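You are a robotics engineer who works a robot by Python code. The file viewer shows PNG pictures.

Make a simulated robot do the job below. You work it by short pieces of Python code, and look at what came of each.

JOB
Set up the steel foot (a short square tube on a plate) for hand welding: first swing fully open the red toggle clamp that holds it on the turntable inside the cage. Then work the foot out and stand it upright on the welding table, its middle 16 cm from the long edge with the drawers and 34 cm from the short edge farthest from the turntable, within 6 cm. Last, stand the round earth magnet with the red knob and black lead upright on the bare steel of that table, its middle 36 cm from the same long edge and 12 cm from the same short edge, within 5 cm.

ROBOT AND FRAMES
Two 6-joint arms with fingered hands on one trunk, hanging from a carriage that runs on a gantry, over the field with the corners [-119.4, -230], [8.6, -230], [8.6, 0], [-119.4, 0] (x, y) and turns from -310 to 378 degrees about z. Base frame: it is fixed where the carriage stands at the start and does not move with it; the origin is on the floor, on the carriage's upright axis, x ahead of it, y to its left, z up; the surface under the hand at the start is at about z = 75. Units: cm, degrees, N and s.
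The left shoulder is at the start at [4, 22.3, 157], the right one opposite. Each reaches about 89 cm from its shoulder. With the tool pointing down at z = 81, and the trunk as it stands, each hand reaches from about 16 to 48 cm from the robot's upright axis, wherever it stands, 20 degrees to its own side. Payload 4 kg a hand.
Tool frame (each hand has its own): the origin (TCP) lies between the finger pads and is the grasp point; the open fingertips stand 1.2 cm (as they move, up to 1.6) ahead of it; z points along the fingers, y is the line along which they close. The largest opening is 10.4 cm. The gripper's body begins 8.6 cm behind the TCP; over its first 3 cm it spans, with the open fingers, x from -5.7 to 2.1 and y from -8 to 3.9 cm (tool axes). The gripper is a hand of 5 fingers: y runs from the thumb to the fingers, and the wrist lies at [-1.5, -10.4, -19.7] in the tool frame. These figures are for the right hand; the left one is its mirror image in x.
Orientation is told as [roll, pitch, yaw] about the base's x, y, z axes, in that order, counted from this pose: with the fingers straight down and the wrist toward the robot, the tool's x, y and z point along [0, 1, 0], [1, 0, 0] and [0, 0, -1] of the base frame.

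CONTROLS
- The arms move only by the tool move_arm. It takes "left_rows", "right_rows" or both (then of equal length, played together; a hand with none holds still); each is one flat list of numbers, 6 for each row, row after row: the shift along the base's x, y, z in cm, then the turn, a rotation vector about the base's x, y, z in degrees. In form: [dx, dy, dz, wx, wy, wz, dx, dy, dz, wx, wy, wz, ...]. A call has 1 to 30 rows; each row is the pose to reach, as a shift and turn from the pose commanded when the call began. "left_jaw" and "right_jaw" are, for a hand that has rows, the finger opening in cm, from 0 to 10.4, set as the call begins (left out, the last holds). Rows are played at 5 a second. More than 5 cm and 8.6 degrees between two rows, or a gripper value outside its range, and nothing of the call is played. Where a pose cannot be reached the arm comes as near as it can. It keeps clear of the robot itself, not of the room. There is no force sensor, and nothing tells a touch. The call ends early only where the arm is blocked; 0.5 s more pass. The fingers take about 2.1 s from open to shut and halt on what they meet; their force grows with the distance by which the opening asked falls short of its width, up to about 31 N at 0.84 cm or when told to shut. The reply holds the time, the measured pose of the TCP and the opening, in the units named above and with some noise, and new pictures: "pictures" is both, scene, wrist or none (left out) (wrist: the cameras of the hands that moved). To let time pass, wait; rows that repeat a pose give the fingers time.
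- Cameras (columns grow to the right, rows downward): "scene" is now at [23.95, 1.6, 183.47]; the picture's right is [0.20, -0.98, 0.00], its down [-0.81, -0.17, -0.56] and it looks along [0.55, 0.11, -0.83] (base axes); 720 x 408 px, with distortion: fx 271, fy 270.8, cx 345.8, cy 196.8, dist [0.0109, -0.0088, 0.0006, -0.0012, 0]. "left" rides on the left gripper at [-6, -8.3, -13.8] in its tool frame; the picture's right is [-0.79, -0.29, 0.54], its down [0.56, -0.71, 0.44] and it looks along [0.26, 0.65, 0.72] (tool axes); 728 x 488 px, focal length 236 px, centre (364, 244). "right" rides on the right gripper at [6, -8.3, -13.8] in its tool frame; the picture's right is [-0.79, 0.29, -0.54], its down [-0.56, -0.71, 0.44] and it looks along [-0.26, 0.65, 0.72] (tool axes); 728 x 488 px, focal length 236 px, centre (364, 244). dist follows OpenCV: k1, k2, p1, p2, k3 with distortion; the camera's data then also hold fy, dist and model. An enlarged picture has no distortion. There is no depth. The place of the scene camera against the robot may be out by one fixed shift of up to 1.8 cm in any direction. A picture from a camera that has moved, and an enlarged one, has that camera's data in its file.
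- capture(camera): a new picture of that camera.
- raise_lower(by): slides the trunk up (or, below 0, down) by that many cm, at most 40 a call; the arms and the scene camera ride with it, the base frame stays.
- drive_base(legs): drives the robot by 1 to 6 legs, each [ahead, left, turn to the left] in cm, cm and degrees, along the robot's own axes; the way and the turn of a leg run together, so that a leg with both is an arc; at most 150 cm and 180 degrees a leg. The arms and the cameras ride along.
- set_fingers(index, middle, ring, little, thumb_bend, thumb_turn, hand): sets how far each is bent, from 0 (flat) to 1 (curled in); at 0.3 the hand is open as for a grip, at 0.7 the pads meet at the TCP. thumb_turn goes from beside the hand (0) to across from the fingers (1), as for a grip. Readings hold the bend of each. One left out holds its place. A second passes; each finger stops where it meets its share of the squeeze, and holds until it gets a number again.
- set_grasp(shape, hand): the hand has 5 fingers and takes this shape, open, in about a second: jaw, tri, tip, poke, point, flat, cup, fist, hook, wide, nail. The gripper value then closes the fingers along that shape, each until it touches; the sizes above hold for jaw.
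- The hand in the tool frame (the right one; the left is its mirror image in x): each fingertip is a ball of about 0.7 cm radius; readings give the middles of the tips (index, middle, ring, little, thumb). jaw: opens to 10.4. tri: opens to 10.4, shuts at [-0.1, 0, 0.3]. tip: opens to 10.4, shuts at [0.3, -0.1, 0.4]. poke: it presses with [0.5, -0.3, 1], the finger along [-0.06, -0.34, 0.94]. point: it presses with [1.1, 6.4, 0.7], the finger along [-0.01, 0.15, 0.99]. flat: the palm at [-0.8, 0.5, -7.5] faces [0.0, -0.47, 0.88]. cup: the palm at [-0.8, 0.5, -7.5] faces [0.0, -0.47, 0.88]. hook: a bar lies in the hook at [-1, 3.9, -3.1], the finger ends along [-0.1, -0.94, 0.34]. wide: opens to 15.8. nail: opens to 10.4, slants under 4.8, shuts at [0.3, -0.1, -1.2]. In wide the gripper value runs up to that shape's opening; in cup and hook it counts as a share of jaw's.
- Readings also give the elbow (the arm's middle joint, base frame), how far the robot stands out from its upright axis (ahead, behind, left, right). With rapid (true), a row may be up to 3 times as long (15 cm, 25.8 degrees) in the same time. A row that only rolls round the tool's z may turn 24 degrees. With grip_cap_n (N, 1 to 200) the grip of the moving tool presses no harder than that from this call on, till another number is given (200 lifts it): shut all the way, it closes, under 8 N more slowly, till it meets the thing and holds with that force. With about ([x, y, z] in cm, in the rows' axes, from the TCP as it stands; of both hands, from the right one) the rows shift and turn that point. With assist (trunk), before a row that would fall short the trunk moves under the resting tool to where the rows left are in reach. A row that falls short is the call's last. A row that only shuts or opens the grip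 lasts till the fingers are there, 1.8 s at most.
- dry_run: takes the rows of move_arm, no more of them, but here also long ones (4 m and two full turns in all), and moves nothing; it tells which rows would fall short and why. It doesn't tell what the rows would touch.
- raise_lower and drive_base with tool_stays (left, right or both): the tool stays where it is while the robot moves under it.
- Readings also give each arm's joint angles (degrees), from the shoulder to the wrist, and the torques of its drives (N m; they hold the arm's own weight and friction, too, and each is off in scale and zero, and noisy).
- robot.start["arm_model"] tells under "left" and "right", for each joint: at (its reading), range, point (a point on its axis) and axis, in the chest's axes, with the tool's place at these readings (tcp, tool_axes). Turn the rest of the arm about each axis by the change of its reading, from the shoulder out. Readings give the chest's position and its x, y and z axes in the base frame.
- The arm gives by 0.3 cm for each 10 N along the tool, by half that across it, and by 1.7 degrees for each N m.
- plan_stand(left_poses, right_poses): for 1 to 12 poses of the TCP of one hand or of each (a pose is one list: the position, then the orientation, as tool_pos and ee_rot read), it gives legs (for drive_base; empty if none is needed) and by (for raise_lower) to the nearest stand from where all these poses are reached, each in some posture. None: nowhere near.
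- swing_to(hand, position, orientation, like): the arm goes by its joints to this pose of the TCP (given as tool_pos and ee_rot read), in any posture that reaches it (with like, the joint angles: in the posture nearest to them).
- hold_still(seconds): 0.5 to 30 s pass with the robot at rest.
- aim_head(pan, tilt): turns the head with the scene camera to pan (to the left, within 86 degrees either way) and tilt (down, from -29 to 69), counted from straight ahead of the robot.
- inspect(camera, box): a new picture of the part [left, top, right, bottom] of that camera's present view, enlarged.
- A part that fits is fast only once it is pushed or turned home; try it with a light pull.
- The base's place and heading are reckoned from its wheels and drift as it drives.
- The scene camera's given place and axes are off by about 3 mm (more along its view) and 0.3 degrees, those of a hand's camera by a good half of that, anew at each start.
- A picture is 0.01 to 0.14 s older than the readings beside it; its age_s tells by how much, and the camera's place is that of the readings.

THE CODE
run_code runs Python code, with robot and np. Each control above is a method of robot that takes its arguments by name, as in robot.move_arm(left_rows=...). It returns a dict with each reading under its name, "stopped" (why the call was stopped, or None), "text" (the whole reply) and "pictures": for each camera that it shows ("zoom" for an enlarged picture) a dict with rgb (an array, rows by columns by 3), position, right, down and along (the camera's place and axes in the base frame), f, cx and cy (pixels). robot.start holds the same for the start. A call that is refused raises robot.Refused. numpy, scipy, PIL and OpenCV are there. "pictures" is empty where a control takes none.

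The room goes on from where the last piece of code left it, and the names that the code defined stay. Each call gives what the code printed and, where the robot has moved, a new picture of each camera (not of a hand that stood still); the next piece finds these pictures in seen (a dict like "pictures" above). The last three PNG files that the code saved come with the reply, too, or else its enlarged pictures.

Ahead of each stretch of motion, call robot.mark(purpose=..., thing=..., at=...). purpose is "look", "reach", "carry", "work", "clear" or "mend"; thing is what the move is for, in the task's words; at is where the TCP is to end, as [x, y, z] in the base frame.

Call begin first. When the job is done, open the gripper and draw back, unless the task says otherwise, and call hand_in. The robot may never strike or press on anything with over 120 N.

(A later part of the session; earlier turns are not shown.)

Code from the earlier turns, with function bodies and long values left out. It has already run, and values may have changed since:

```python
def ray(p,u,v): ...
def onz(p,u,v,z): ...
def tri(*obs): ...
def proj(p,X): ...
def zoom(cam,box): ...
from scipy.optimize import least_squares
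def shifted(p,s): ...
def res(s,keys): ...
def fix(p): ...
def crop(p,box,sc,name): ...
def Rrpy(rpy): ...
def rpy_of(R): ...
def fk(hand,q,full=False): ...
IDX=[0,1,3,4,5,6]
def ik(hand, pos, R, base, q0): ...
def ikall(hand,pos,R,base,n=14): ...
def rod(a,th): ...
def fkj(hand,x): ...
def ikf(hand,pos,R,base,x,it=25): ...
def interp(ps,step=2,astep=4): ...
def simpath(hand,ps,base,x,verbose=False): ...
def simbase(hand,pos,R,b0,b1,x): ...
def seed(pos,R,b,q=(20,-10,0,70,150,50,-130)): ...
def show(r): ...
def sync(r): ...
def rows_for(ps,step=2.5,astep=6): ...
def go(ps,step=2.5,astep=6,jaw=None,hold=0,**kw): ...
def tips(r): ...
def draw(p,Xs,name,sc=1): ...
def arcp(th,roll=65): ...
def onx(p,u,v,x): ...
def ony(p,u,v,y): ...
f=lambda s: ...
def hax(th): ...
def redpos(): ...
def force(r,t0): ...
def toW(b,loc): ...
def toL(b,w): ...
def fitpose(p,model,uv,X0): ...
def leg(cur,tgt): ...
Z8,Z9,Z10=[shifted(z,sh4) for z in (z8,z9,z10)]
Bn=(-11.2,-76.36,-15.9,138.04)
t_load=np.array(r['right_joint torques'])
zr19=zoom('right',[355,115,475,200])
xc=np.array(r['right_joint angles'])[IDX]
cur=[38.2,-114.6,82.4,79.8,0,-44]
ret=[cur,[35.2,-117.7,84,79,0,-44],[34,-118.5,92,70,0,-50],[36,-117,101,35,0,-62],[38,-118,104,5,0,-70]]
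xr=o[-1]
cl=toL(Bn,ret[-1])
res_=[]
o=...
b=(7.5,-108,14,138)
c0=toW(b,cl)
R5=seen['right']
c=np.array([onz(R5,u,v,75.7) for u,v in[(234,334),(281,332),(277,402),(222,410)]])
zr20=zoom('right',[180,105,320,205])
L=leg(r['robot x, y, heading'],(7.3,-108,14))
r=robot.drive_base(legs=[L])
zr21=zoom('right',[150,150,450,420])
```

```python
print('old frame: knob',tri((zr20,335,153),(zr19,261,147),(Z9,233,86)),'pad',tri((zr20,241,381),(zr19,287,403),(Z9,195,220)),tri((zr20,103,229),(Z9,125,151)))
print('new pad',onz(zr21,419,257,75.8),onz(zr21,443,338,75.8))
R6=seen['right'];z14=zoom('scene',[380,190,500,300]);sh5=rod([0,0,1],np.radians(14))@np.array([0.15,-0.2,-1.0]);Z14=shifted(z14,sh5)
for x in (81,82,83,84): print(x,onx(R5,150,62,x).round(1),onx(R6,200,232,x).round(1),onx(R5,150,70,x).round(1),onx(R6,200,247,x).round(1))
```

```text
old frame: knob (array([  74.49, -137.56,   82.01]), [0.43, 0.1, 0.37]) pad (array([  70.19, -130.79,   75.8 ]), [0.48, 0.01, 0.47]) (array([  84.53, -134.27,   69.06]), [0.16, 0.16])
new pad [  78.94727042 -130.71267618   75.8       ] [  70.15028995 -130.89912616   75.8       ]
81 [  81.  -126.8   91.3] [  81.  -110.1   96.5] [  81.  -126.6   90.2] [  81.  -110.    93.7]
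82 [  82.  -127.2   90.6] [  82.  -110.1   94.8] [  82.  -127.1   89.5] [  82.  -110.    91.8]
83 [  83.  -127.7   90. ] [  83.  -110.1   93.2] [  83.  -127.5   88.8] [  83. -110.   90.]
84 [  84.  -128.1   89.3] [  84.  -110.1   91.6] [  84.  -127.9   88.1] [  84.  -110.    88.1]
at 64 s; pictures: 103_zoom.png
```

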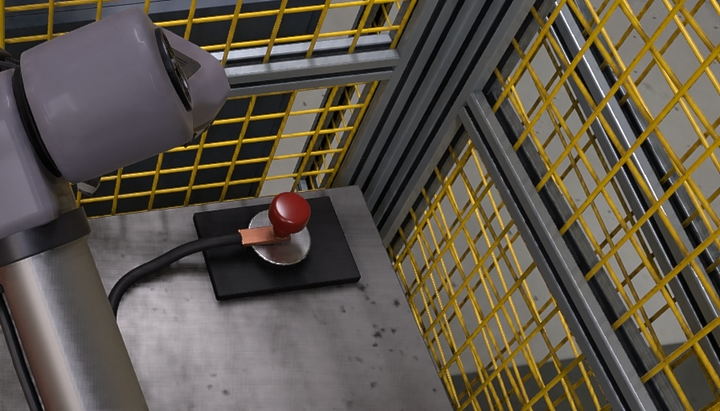

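```python
print('scene knob',onz(Z14,290,211,82.2),'disc',onz(Z14,281,237,77.4))
r=go([[73.8,-133,94,2,0,-42],[74.5,-137.2,87.5,0,0,-42]],step=2.4,jaw=6.5)
zr22=zoom('right',[270,220,420,360])
```

```text
scene knob [  74.80463612 -137.70898271   82.2       ] disc [  74.71645832 -137.85154669   77.4       ]
stopped None; time 66.8; right_tool_pos [74.42, -137.45, 87.27]; right_ee_rot [0.1, 0.1, -42.0]; right_opening 6.33; right_joint angles [24.0, 10.5, 0.0, 63.0, -21.2, -65.7, 58.9]; right_joint torques [15.08, 7.26, 0.21, 9.38, -1.27, 0.25, -0.18]; right_elbow [34.39, -130.79, 108.31]; left_tool_pos [33.89, -51.77, 95.82]; robot x, y, heading [7.51, -108.06, 13.8]; chest position [7.52, -108.06, 137.98];
at 67 s; pictures: scene, right, 105_zoom.png
```

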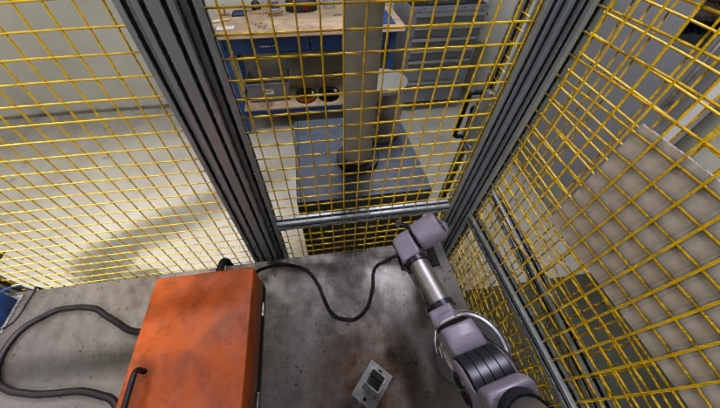

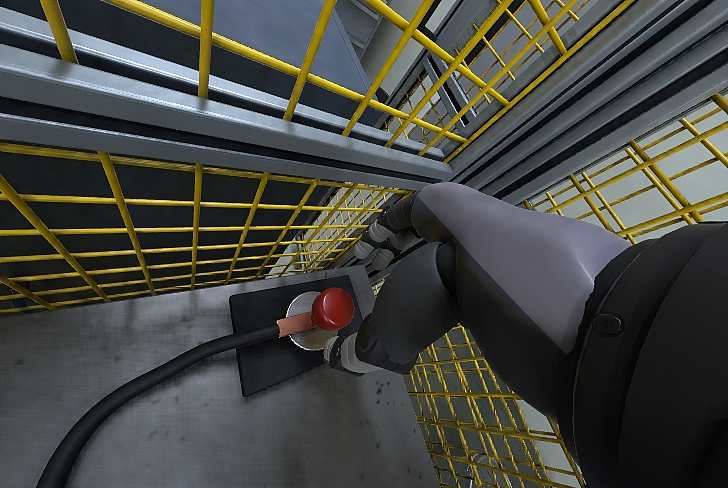

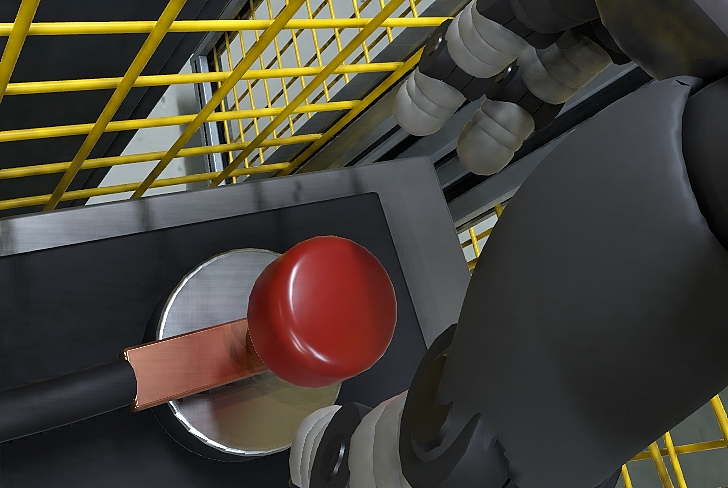

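```python
R7=seen['right']
print('knob',onz(zr22,322,311,81.9),'top',onz(zr22,342,302,83.0),'disc',onz(zr22,252,351,77.4))
print(tri((zr22,322,311),(Z14,290,212)))
print('corner',onz(zr22,428,156,75),'far edge',onz(R7,436,480,75),'pad',onz(zr22,378,192,75.8),onz(R7,230,297,75.8),onz(R7,243,395,75.8))
print(r['right_fingertips'])
```

```text
knob [  74.50730082 -137.9971847    81.9       ] top [  74.47012342 -137.99323422   83.        ] disc [  74.41407137 -137.88475777   77.4       ]
(array([  74.39, -137.46,   82.82]), [0.03, 0.03])
corner [  80.28581912 -148.53311323   75.        ] far edge [  54.22688014 -148.47745556   75.        ] pad [  78.92299066 -145.00823572   75.8       ] [  78.80324079 -131.07335312   75.8       ] [  70.26573655 -130.98876569   75.8       ]
[[0.9, 3.86, 0.42], [-0.97, 4.0, 0.45], [-2.63, -0.73, -5.5], [-4.22, -1.02, -6.17], [0.05, -4.0, 0.25]]
at 67 s; pictures: none, as the robot has not moved
```

```python
robot.mark(purpose='reach',thing='earth magnet',at=[74.5,-137.9,81.7])
r=go([[74.55,-137.75,84.5,0,0,-42],[74.55,-137.75,81.8,0,0,-42]],step=1.4,jaw=5.8);t_m=np.array(r['right_joint torques'])
r=go([[74.55,-137.75,81.8,0,0,-42]],jaw=0,hold=2,grip_cap_n=28);print(r['right_fingertips'],tips(r))
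zr23=zoom('right',[270,220,420,380])
robot.mark(purpose='carry',thing='earth magnet',at=[59.3,-136.4,81])
r=go([[74.55,-137.75,82.6,0,0,-42],[74.3,-137.7,84.3,0,0,-42]],step=1);print(r['right_fingertips'],force(r,t_m))
zr24=zoom('right',[270,220,420,380])
```

```text
stopped None; time 68.1; right_tool_pos [74.37, -137.82, 81.66]; right_ee_rot [0.1, 0.1, -42.0]; right_opening 5.7; right_joint angles [25.9, 9.9, 0.0, 48.9, -24.8, -54.5, 64.5]; right_joint torques [15.36, 7.69, 0.26, 8.89, -1.17, 0.21, -0.17]; right_elbow [35.21, -129.76, 108.78]; left_tool_pos [33.89, -51.76, 95.82]; robot x, y, heading [7.51, -108.06, 13.8]; chest position [7.53, -108.06, 137.98]; 
stopped None; time 71.1; right_tool_pos [74.45, -137.85, 81.9]; right_ee_rot [0.1, 0.0, -42.0]; right_opening 2.14; right_joint angles [25.9, 9.9, 0.0, 49.0, -25.0, -54.4, 64.5]; right_joint torques [17.89, 8.97, 0.32, 10.61, -1.48, 0.45, -0.17]; right_elbow [35.21, -129.76, 108.78]; left_tool_pos [33.86, -51.75, 95.82]; robot x, y, heading [7.51, -108.06, 13.8]; chest position [7.5, -108.05, 137.98]; 
[[0.7, 1.39, 0.27], [-1.01, 1.63, 0.2], [-2.67, -0.59, -6.53], [-4.26, -0.88, -7.01], [0.02, -0.92, 0.03]] [[  76.  -138.3   81.6]
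 [  75.  -139.7   81.7]
 [  72.2 -139.4   88.4]
 [  70.9 -140.4   88.9]
 [  73.8 -137.2   81.9]]
stopped None; time 72.7; right_tool_pos [74.26, -137.84, 84.39]; right_ee_rot [0.0, -0.2, -42.1]; right_opening 2.05; right_joint angles [24.1, 10.4, 0.0, 56.8, -22.9, -60.0, 61.6]; right_joint torques [18.57, 8.4, 0.24, 10.7, -1.63, 0.64, -0.12]; right_elbow [34.49, -130.86, 108.23]; left_tool_pos [33.85, -51.74, 95.82]; robot x, y, heading [7.51, -108.06, 13.8]; chest position [7.5, -108.05, 137.98]; 
[[0.69, 1.35, 0.14], [-1.01, 1.63, 0.2], [-2.66, -0.4, -6.59], [-4.29, -0.71, -7.1], [0.0, -0.9, 0.01]] [0.7 0.6 4.5]
at 73 s; pictures: scene, right, 109_zoom.png, 111_zoom.png
```

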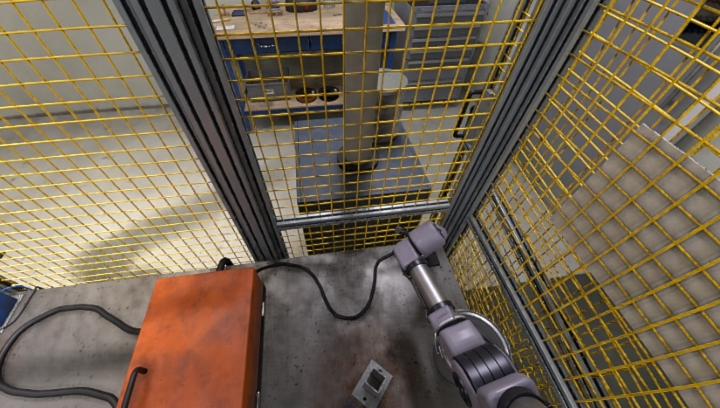

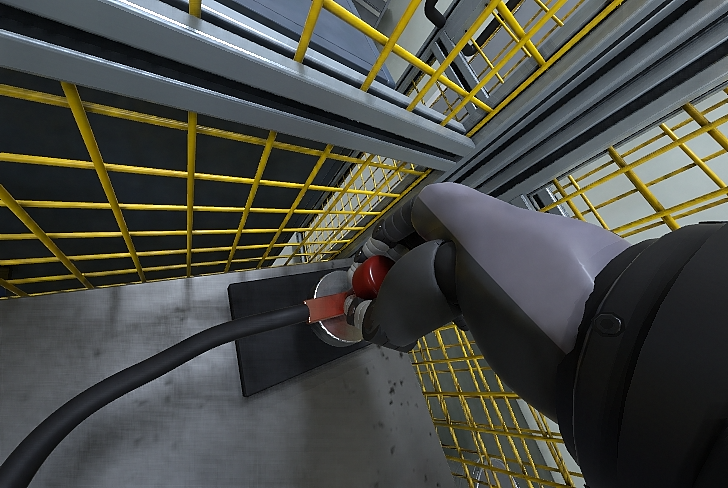

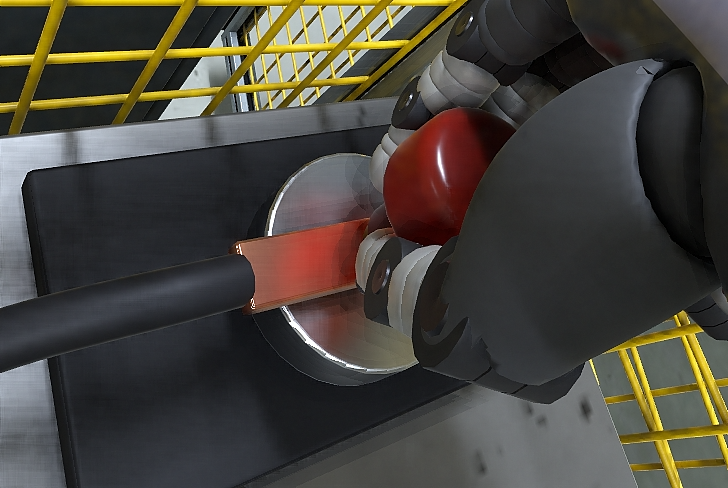

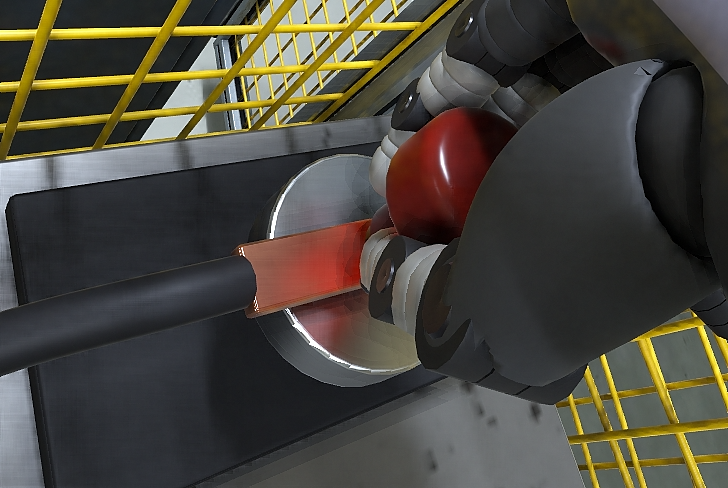

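```python
def fitdisc(p,uv,c0,rad=None,z=None,tilt=True):
    rays=[ray(p,u,v) for u,v in uv]
    def f(v):
        c=np.array([v[0],v[1],v[2] if z is None else z]);n=np.array([v[3],v[4],1.0]) if tilt else np.array([0,0,1.]);rr=rad or v[5]
        o_=[np.linalg.norm(o+d*((c-o)@n)/(d@n)-c)-rr for o,d in rays]
        return np.array(o_+[0.1*v[3],0.1*v[4],1e-4*(v[5]-2.8),1e-4*(v[2]-c0[2])])
    s=least_squares(f,list(c0)+[0,0,2.8]);return s.x.round(3),np.abs(s.fun).max().round(3)
a22=fitdisc(zr22,[(240,250),(190,275),(160,325),(181,423),(250,455),(340,388),(275,253)],(74.5,-137.9,77.4),z=77.4,tilt=False);print(a22)
uv24=[(345,154),(297,174),(271,215),(288,320),(320,355),(370,372),(415,365)]
print(fitdisc(zr24,uv24,(74.5,-137.9,80),rad=a22[0][5],tilt=False),fitdisc(zr24,uv24,(74.5,-137.9,80),rad=a22[0][5]))
uv23=[(343,153),(295,174),(267,220),(285,320),(320,356),(370,372),(415,363)]
print(fitdisc(zr23,uv23,(74.5,-137.9,80),rad=a22[0][5],tilt=False),fitdisc(zr23,uv23,(74.5,-137.9,80),rad=a22[0][5]))
print('pad',onz(zr23,31,171,75.8),onz(zr24,15,195,75.8))
```

```text
(array([  74.484, -138.066,   77.4  ,    0.   ,    0.   ,    2.957]), np.float64(0.031))
(array([  74.128, -138.387,   81.43 ,    0.   ,    0.   ,    2.8  ]), np.float64(0.042)) (array([ 7.41180e+01, -1.38342e+02,  8.15490e+01,  5.60000e-02,
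        2.20000e-02,  2.80000e+00]), np.float64(0.023))
(array([  74.443, -138.307,   78.76 ,    0.   ,    0.   ,    2.8  ]), np.float64(0.034)) (array([ 7.44390e+01, -1.38296e+02,  7.88600e+01,  4.70000e-02,
        4.60000e-02,  2.80000e+00]), np.float64(0.012))
pad [  79.01118499 -131.17510497   75.8       ] [  78.96407039 -131.20075027   75.8       ]
at 73 s; pictures: none, as the robot has not moved
```

```python
robot.mark(purpose='carry',thing='earth magnet',at=[59.6,-136.0,79.5])
r=go([[68,-136.6,85,0,0,-60],[61.5,-136.1,83.5,0,0,-76],[59.8,-136.0,81.8,0,0,-78],[59.7,-136.0,80.7,0,0,-78]],step=1.6,astep=5);t_m2=np.array(r['right_joint torques']);print(r['right_fingertips'])
zr25=zoom('right',[270,220,420,380]);z15=zoom('scene',[370,240,520,400])
```

```text
stopped None; time 75.9; right_tool_pos [59.55, -136.07, 80.6]; right_ee_rot [-0.2, 0.2, -77.9]; right_opening 1.93; right_joint angles [8.5, 2.6, 0.0, 72.7, -34.4, -83.8, 96.3]; right_joint torques [12.3, 5.38, 0.29, 10.71, -1.74, -0.15, -0.07]; right_elbow [24.85, -128.27, 104.45]; left_tool_pos [33.85, -51.76, 95.81]; robot x, y, heading [7.51, -108.06, 13.8]; chest position [7.5, -108.06, 137.98]; 
[[0.69, 1.35, 0.14], [-1.01, 1.63, 0.2], [-2.66, -0.4, -6.59], [-4.29, -0.71, -7.1], [-0.04, -0.94, -0.02]]
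at 76 s; pictures: scene, right, 114_zoom.png, 115_zoom.png
```

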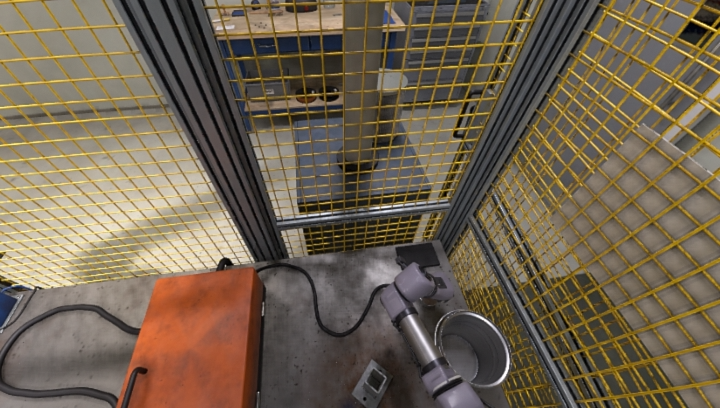

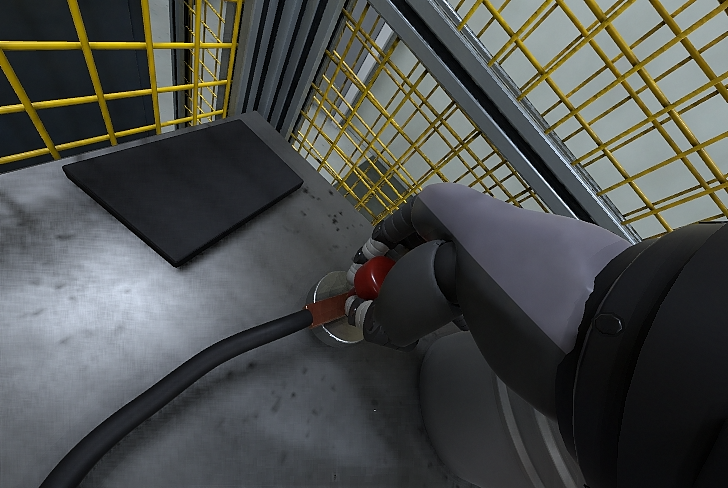

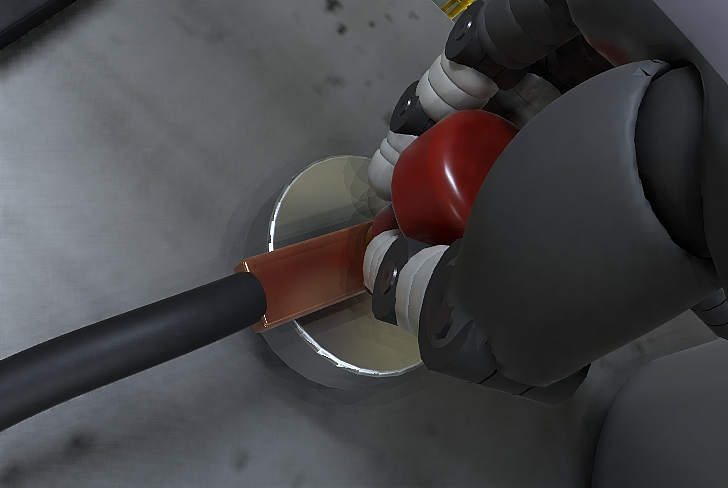

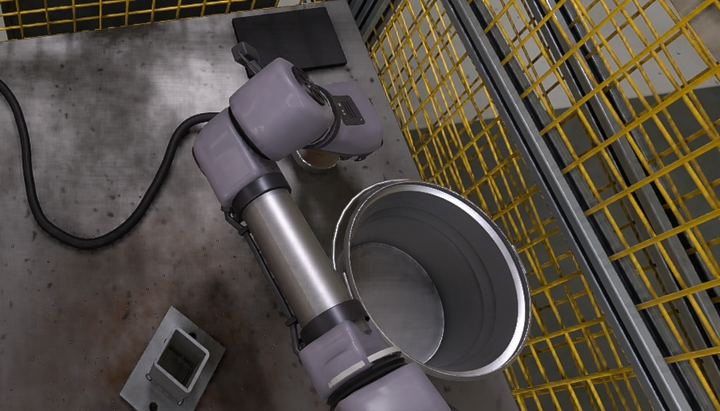

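```python
print(fitdisc(zr25,[(345,156),(300,176),(273,220),(298,327),(328,358),(375,373),(418,366)],(59.3,-136.3,77.7),rad=2.957))
r=go([[59.7,-136.0,80.2,0,0,-78],[59.7,-136.0,79.8,0,0,-78],[59.7,-136.0,79.45,0,0,-78]],step=1);print(force(r,t_m2),r['right_fingertips'])
zr26=zoom('right',[270,220,420,380])
```

```text
(array([ 5.9080e+01, -1.3633e+02,  7.7702e+01,  5.5000e-02, -4.7000e-02,
        2.8000e+00]), np.float64(0.029))
stopped None; time 76.9; right_tool_pos [59.74, -136.14, 79.36]; right_ee_rot [-0.1, 0.2, -77.9]; right_opening 1.93; right_joint angles [9.0, 2.7, 0.0, 69.7, -34.5, -81.7, 97.7]; right_joint torques [12.9, 5.1, 0.19, 10.25, -1.77, -0.22, -0.09]; right_elbow [25.34, -127.91, 104.58]; left_tool_pos [33.86, -51.75, 95.82]; robot x, y, heading [7.51, -108.06, 13.8]; chest position [7.51, -108.05, 137.98]; 
[-0.3  0.1  0.2] [[0.69, 1.19, 0.24], [-1.01, 1.63, 0.2], [-2.66, -0.4, -6.59], [-4.29, -0.71, -7.1], [-0.04, -0.94, -0.02]]
at 77 s; pictures: scene, right, 118_zoom.png
```

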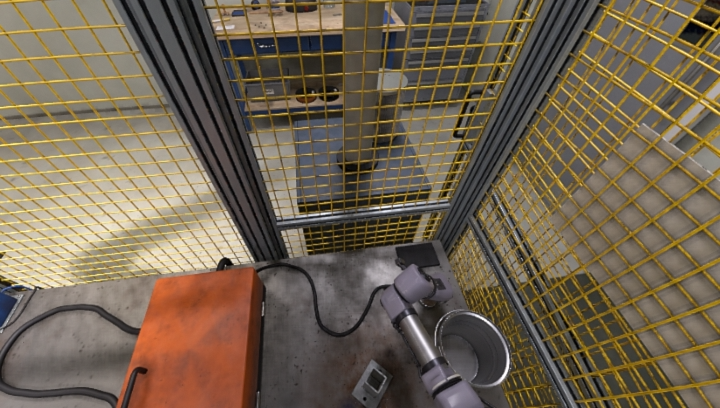

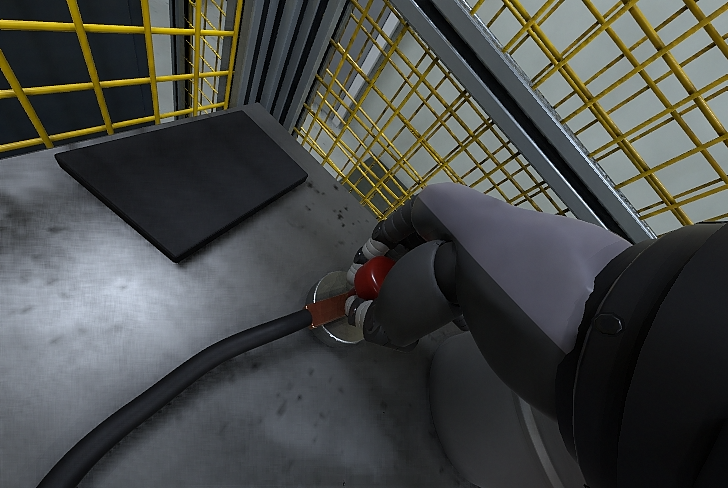

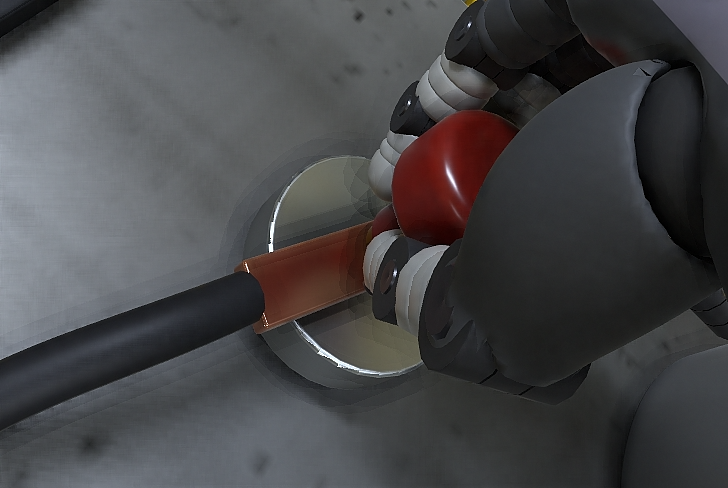

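```python
for zz in (79.05,78.7):
    r=go([[59.7,-136.0,zz,0,0,-78]]);F=force(r,t_m2);print(F,r['right_fingertips'])
    if abs(F[2])>2.5:break
zr27=zoom('right',[270,220,420,380])
```

```text
stopped None; time 77.6; right_tool_pos [59.78, -136.15, 79.39]; right_ee_rot [-0.1, 0.1, -77.9]; right_opening 1.92; right_joint angles [9.2, 2.6, 0.0, 69.0, -34.7, -81.3, 98.1]; right_joint torques [9.75, 4.58, 0.21, 8.08, -1.08, -0.23, -0.11]; right_elbow [25.44, -128.23, 104.58]; left_tool_pos [33.87, -51.75, 95.82]; robot x, y, heading [7.51, -108.06, 13.8]; chest position [7.52, -108.05, 137.99]; 
[ 0.  -1.5 -6.4] [[0.69, 1.19, 0.24], [-1.01, 1.63, 0.2], [-2.66, -0.4, -6.59], [-4.29, -0.71, -7.1], [-0.1, -1.04, 0.0]]
at 78 s; pictures: scene, 121_zoom.png
```

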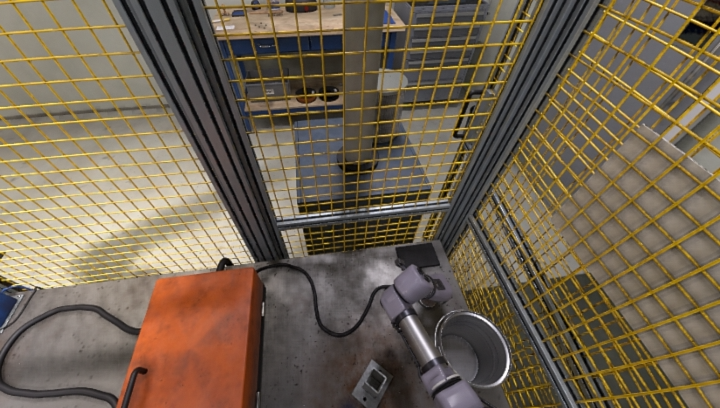

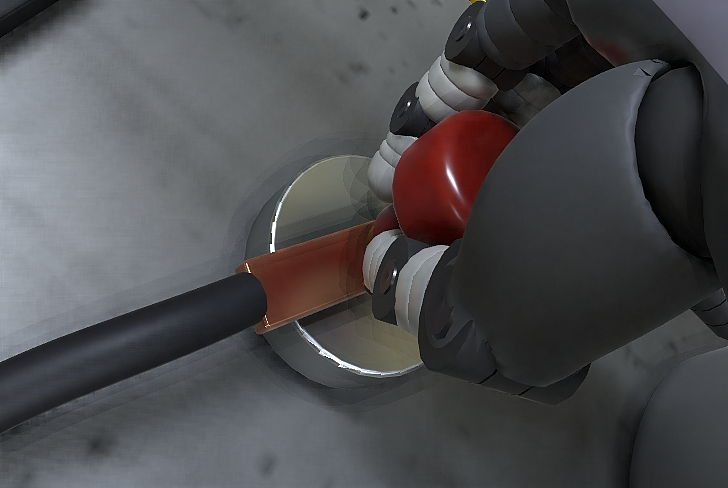

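```python
robot.mark(purpose='clear',thing='earth magnet',at=[61,-128,99])
r=go([[59.7,-136.0,79.3,0,0,-78]],jaw=7.5);print(r['right_fingertips'])
if r['right_opening']>6.5:
    r=go([[59.7,-136.1,86,0,0,-78],[60.2,-134,92,0,0,-76],[61,-128,99,0,0,-70]],step=2.2)
zr28=zoom('right',[240,220,440,420]);z16=zoom('scene',[330,230,530,408])
```

```text
stopped None; time 78.2; right_tool_pos [59.84, -136.22, 79.23]; right_ee_rot [-0.1, 0.0, -78.0]; right_opening 2.29; right_joint angles [9.1, 2.6, 0.0, 69.1, -34.8, -81.3, 98.0]; right_joint torques [11.25, 5.14, 0.21, 9.37, -1.3, -0.32, -0.22]; right_elbow [25.44, -128.23, 104.58]; left_tool_pos [33.89, -51.79, 95.8]; robot x, y, heading [7.51, -108.06, 13.8]; chest position [7.53, -108.08, 137.98]; 
[[0.66, 1.42, 0.23], [-0.96, 1.82, 0.22], [-2.66, -0.4, -6.59], [-4.29, -0.71, -7.1], [-0.25, -1.17, 0.05]]
at 78 s; pictures: scene, right, 124_zoom.png, 125_zoom.png
```

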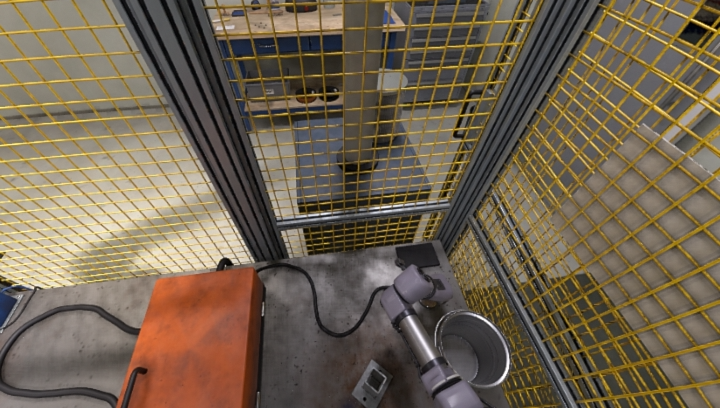

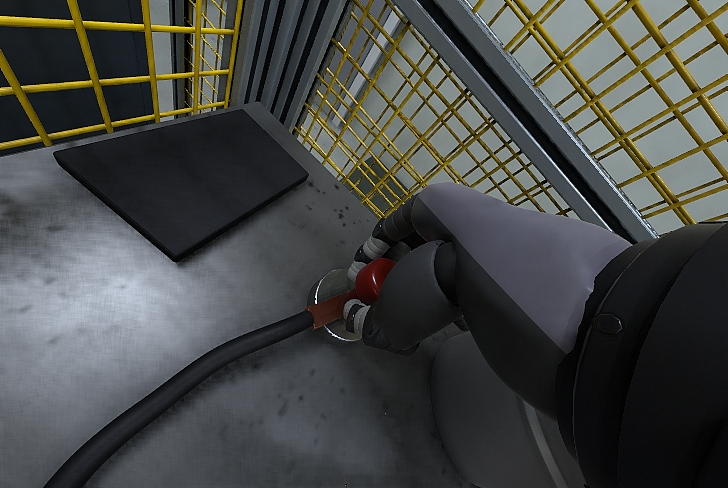

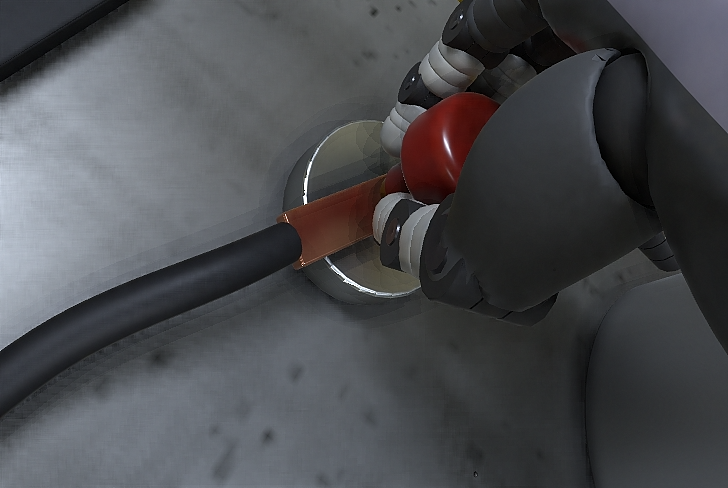

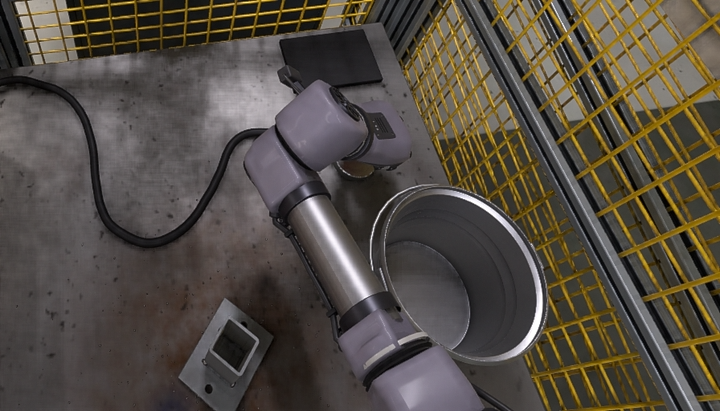

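```python
r=go([[59.7,-136.0,79.3,0,0,-78]],jaw=7.5);print(r['right_fingertips'])
if r['right_opening']>6.5:
    r=go([[59.7,-136.1,86,0,0,-78],[60.2,-134,92,0,0,-76],[61,-128,99,0,0,-70]],step=2.2)
zr28=zoom('right',[240,220,440,420]);z16=zoom('scene',[330,230,530,408])
```

```text
stopped None; time 80.6; right_tool_pos [59.64, -136.14, 79.27]; right_ee_rot [0.0, 0.1, -78.0]; right_opening 7.39; right_joint angles [8.9, 2.6, 0.0, 69.5, -34.7, -81.5, 97.9]; right_joint torques [10.27, 4.34, 0.2, 8.54, -1.32, -0.36, -0.22]; right_elbow [25.17, -128.41, 104.57]; left_tool_pos [33.88, -51.76, 95.82]; robot x, y, heading [7.51, -108.06, 13.8]; chest position [7.52, -108.06, 137.98]; 
[[0.97, 4.51, 0.34], [-1.01, 4.62, 0.44], [-2.55, -0.7, -5.49], [-4.23, -0.96, -6.19], [-0.12, -4.53, 0.29]]
stopped None; time 83.3; right_tool_pos [61.02, -128.1, 99.06]; right_ee_rot [0.0, -0.3, -70.0]; right_opening 7.39; right_joint angles [16.0, -8.5, 0.0, 96.6, -47.2, -103.7, 70.7]; right_joint torques [12.56, 1.51, 0.23, 7.76, -1.15, -0.04, -0.21]; right_elbow [27.04, -120.87, 106.36]; left_tool_pos [33.89, -51.75, 95.83]; robot x, y, heading [7.51, -108.06, 13.8]; chest position [7.53, -108.05, 137.98];
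at 83 s; pictures: scene, right, 129_zoom.png, 130_zoom.png
```

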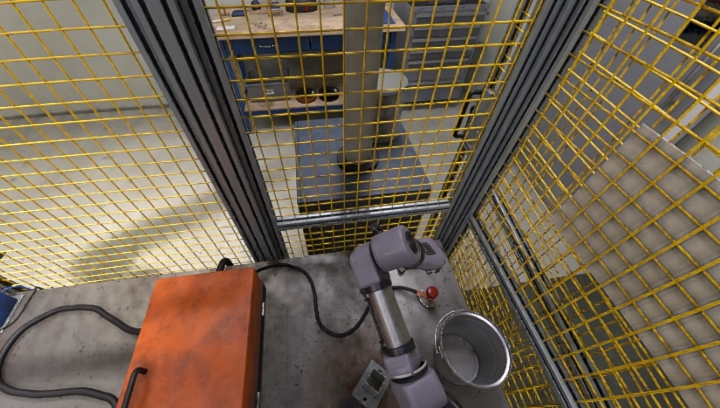

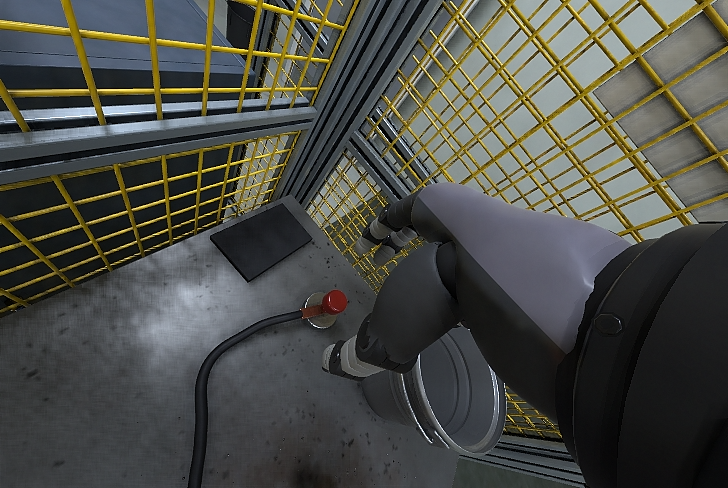

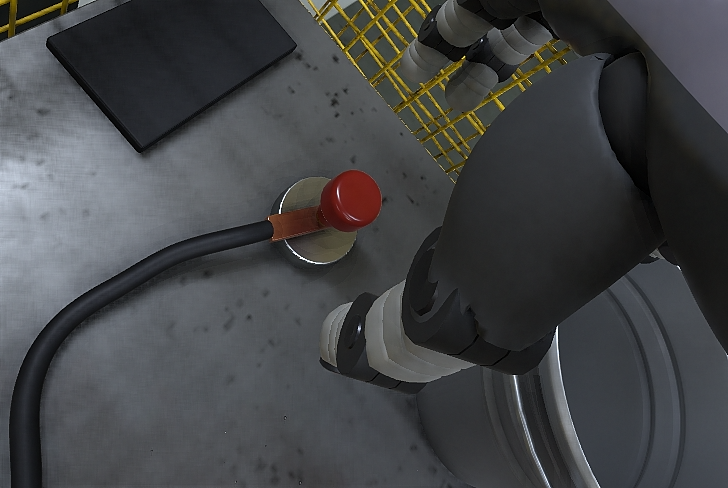

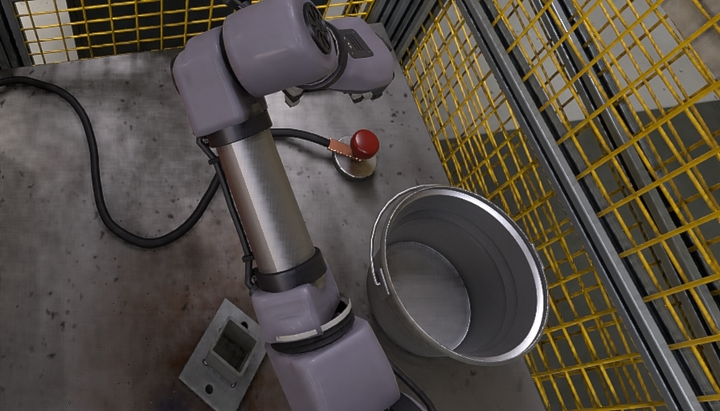

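```python
R8=seen['right'];Z16=shifted(z16,sh5)
print('disc',onz(zr28,318,221,76.5),onz(Z16,355,158,76.5),'knob',onz(zr28,351,201,81),onz(Z16,364,145,81))
print('far edge',onz(zr28,330,35,75),onz(zr28,450,178,75),'near corner',onz(R8,459,456,75))
print('foot',np.mean([onz(Z16,u,v,75.8) for u,v in[(225,298),(179,376),(229,418),(273,337)]],0))
robot.mark(purpose='look',thing='red toggle clamp',at=[61,-128,99])
r=robot.aim_head(pan=58,tilt=30);S9=r['pictures']['scene']
u,v=proj(shifted(S9,sh5),[57.6,29,90]);print(u,v)
z17=zoom('scene',[int(u-60),int(v-34),int(u+60),int(v+34)])
```

```text
disc [  59.30622837 -136.20499991   76.5       ] [  59.2218456  -136.07155619   76.5       ] knob [  59.30636077 -136.47169504   81.        ] [  59.32643043 -136.27476937   81.        ]
far edge [  69.46392794 -148.52326159   75.        ] [  53.75233808 -148.49235304   75.        ] near corner [  22.71090975 -139.0403847    75.        ]
foot [  39.42268251 -113.88720533   75.8       ]
330.2803609876328 203.9792614190256
at 85 s; pictures: scene, 133_zoom.png
```

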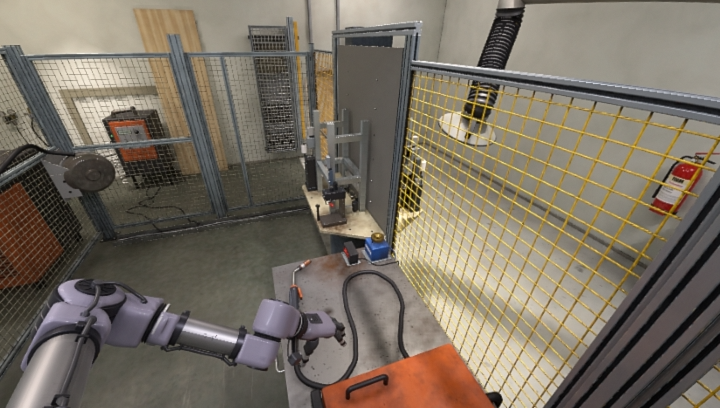

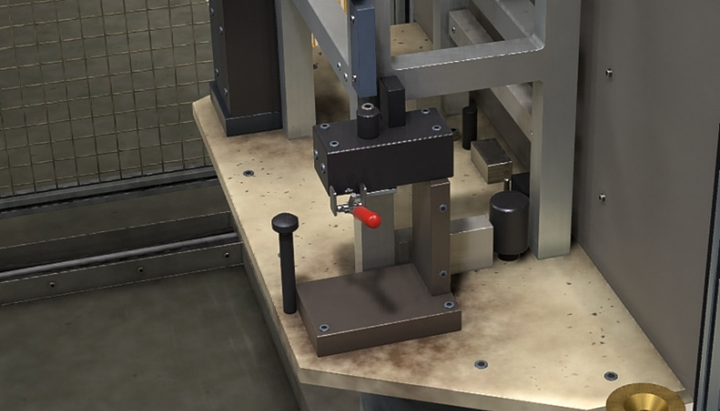

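Request:
hand_in()

```text
Handed in.
```

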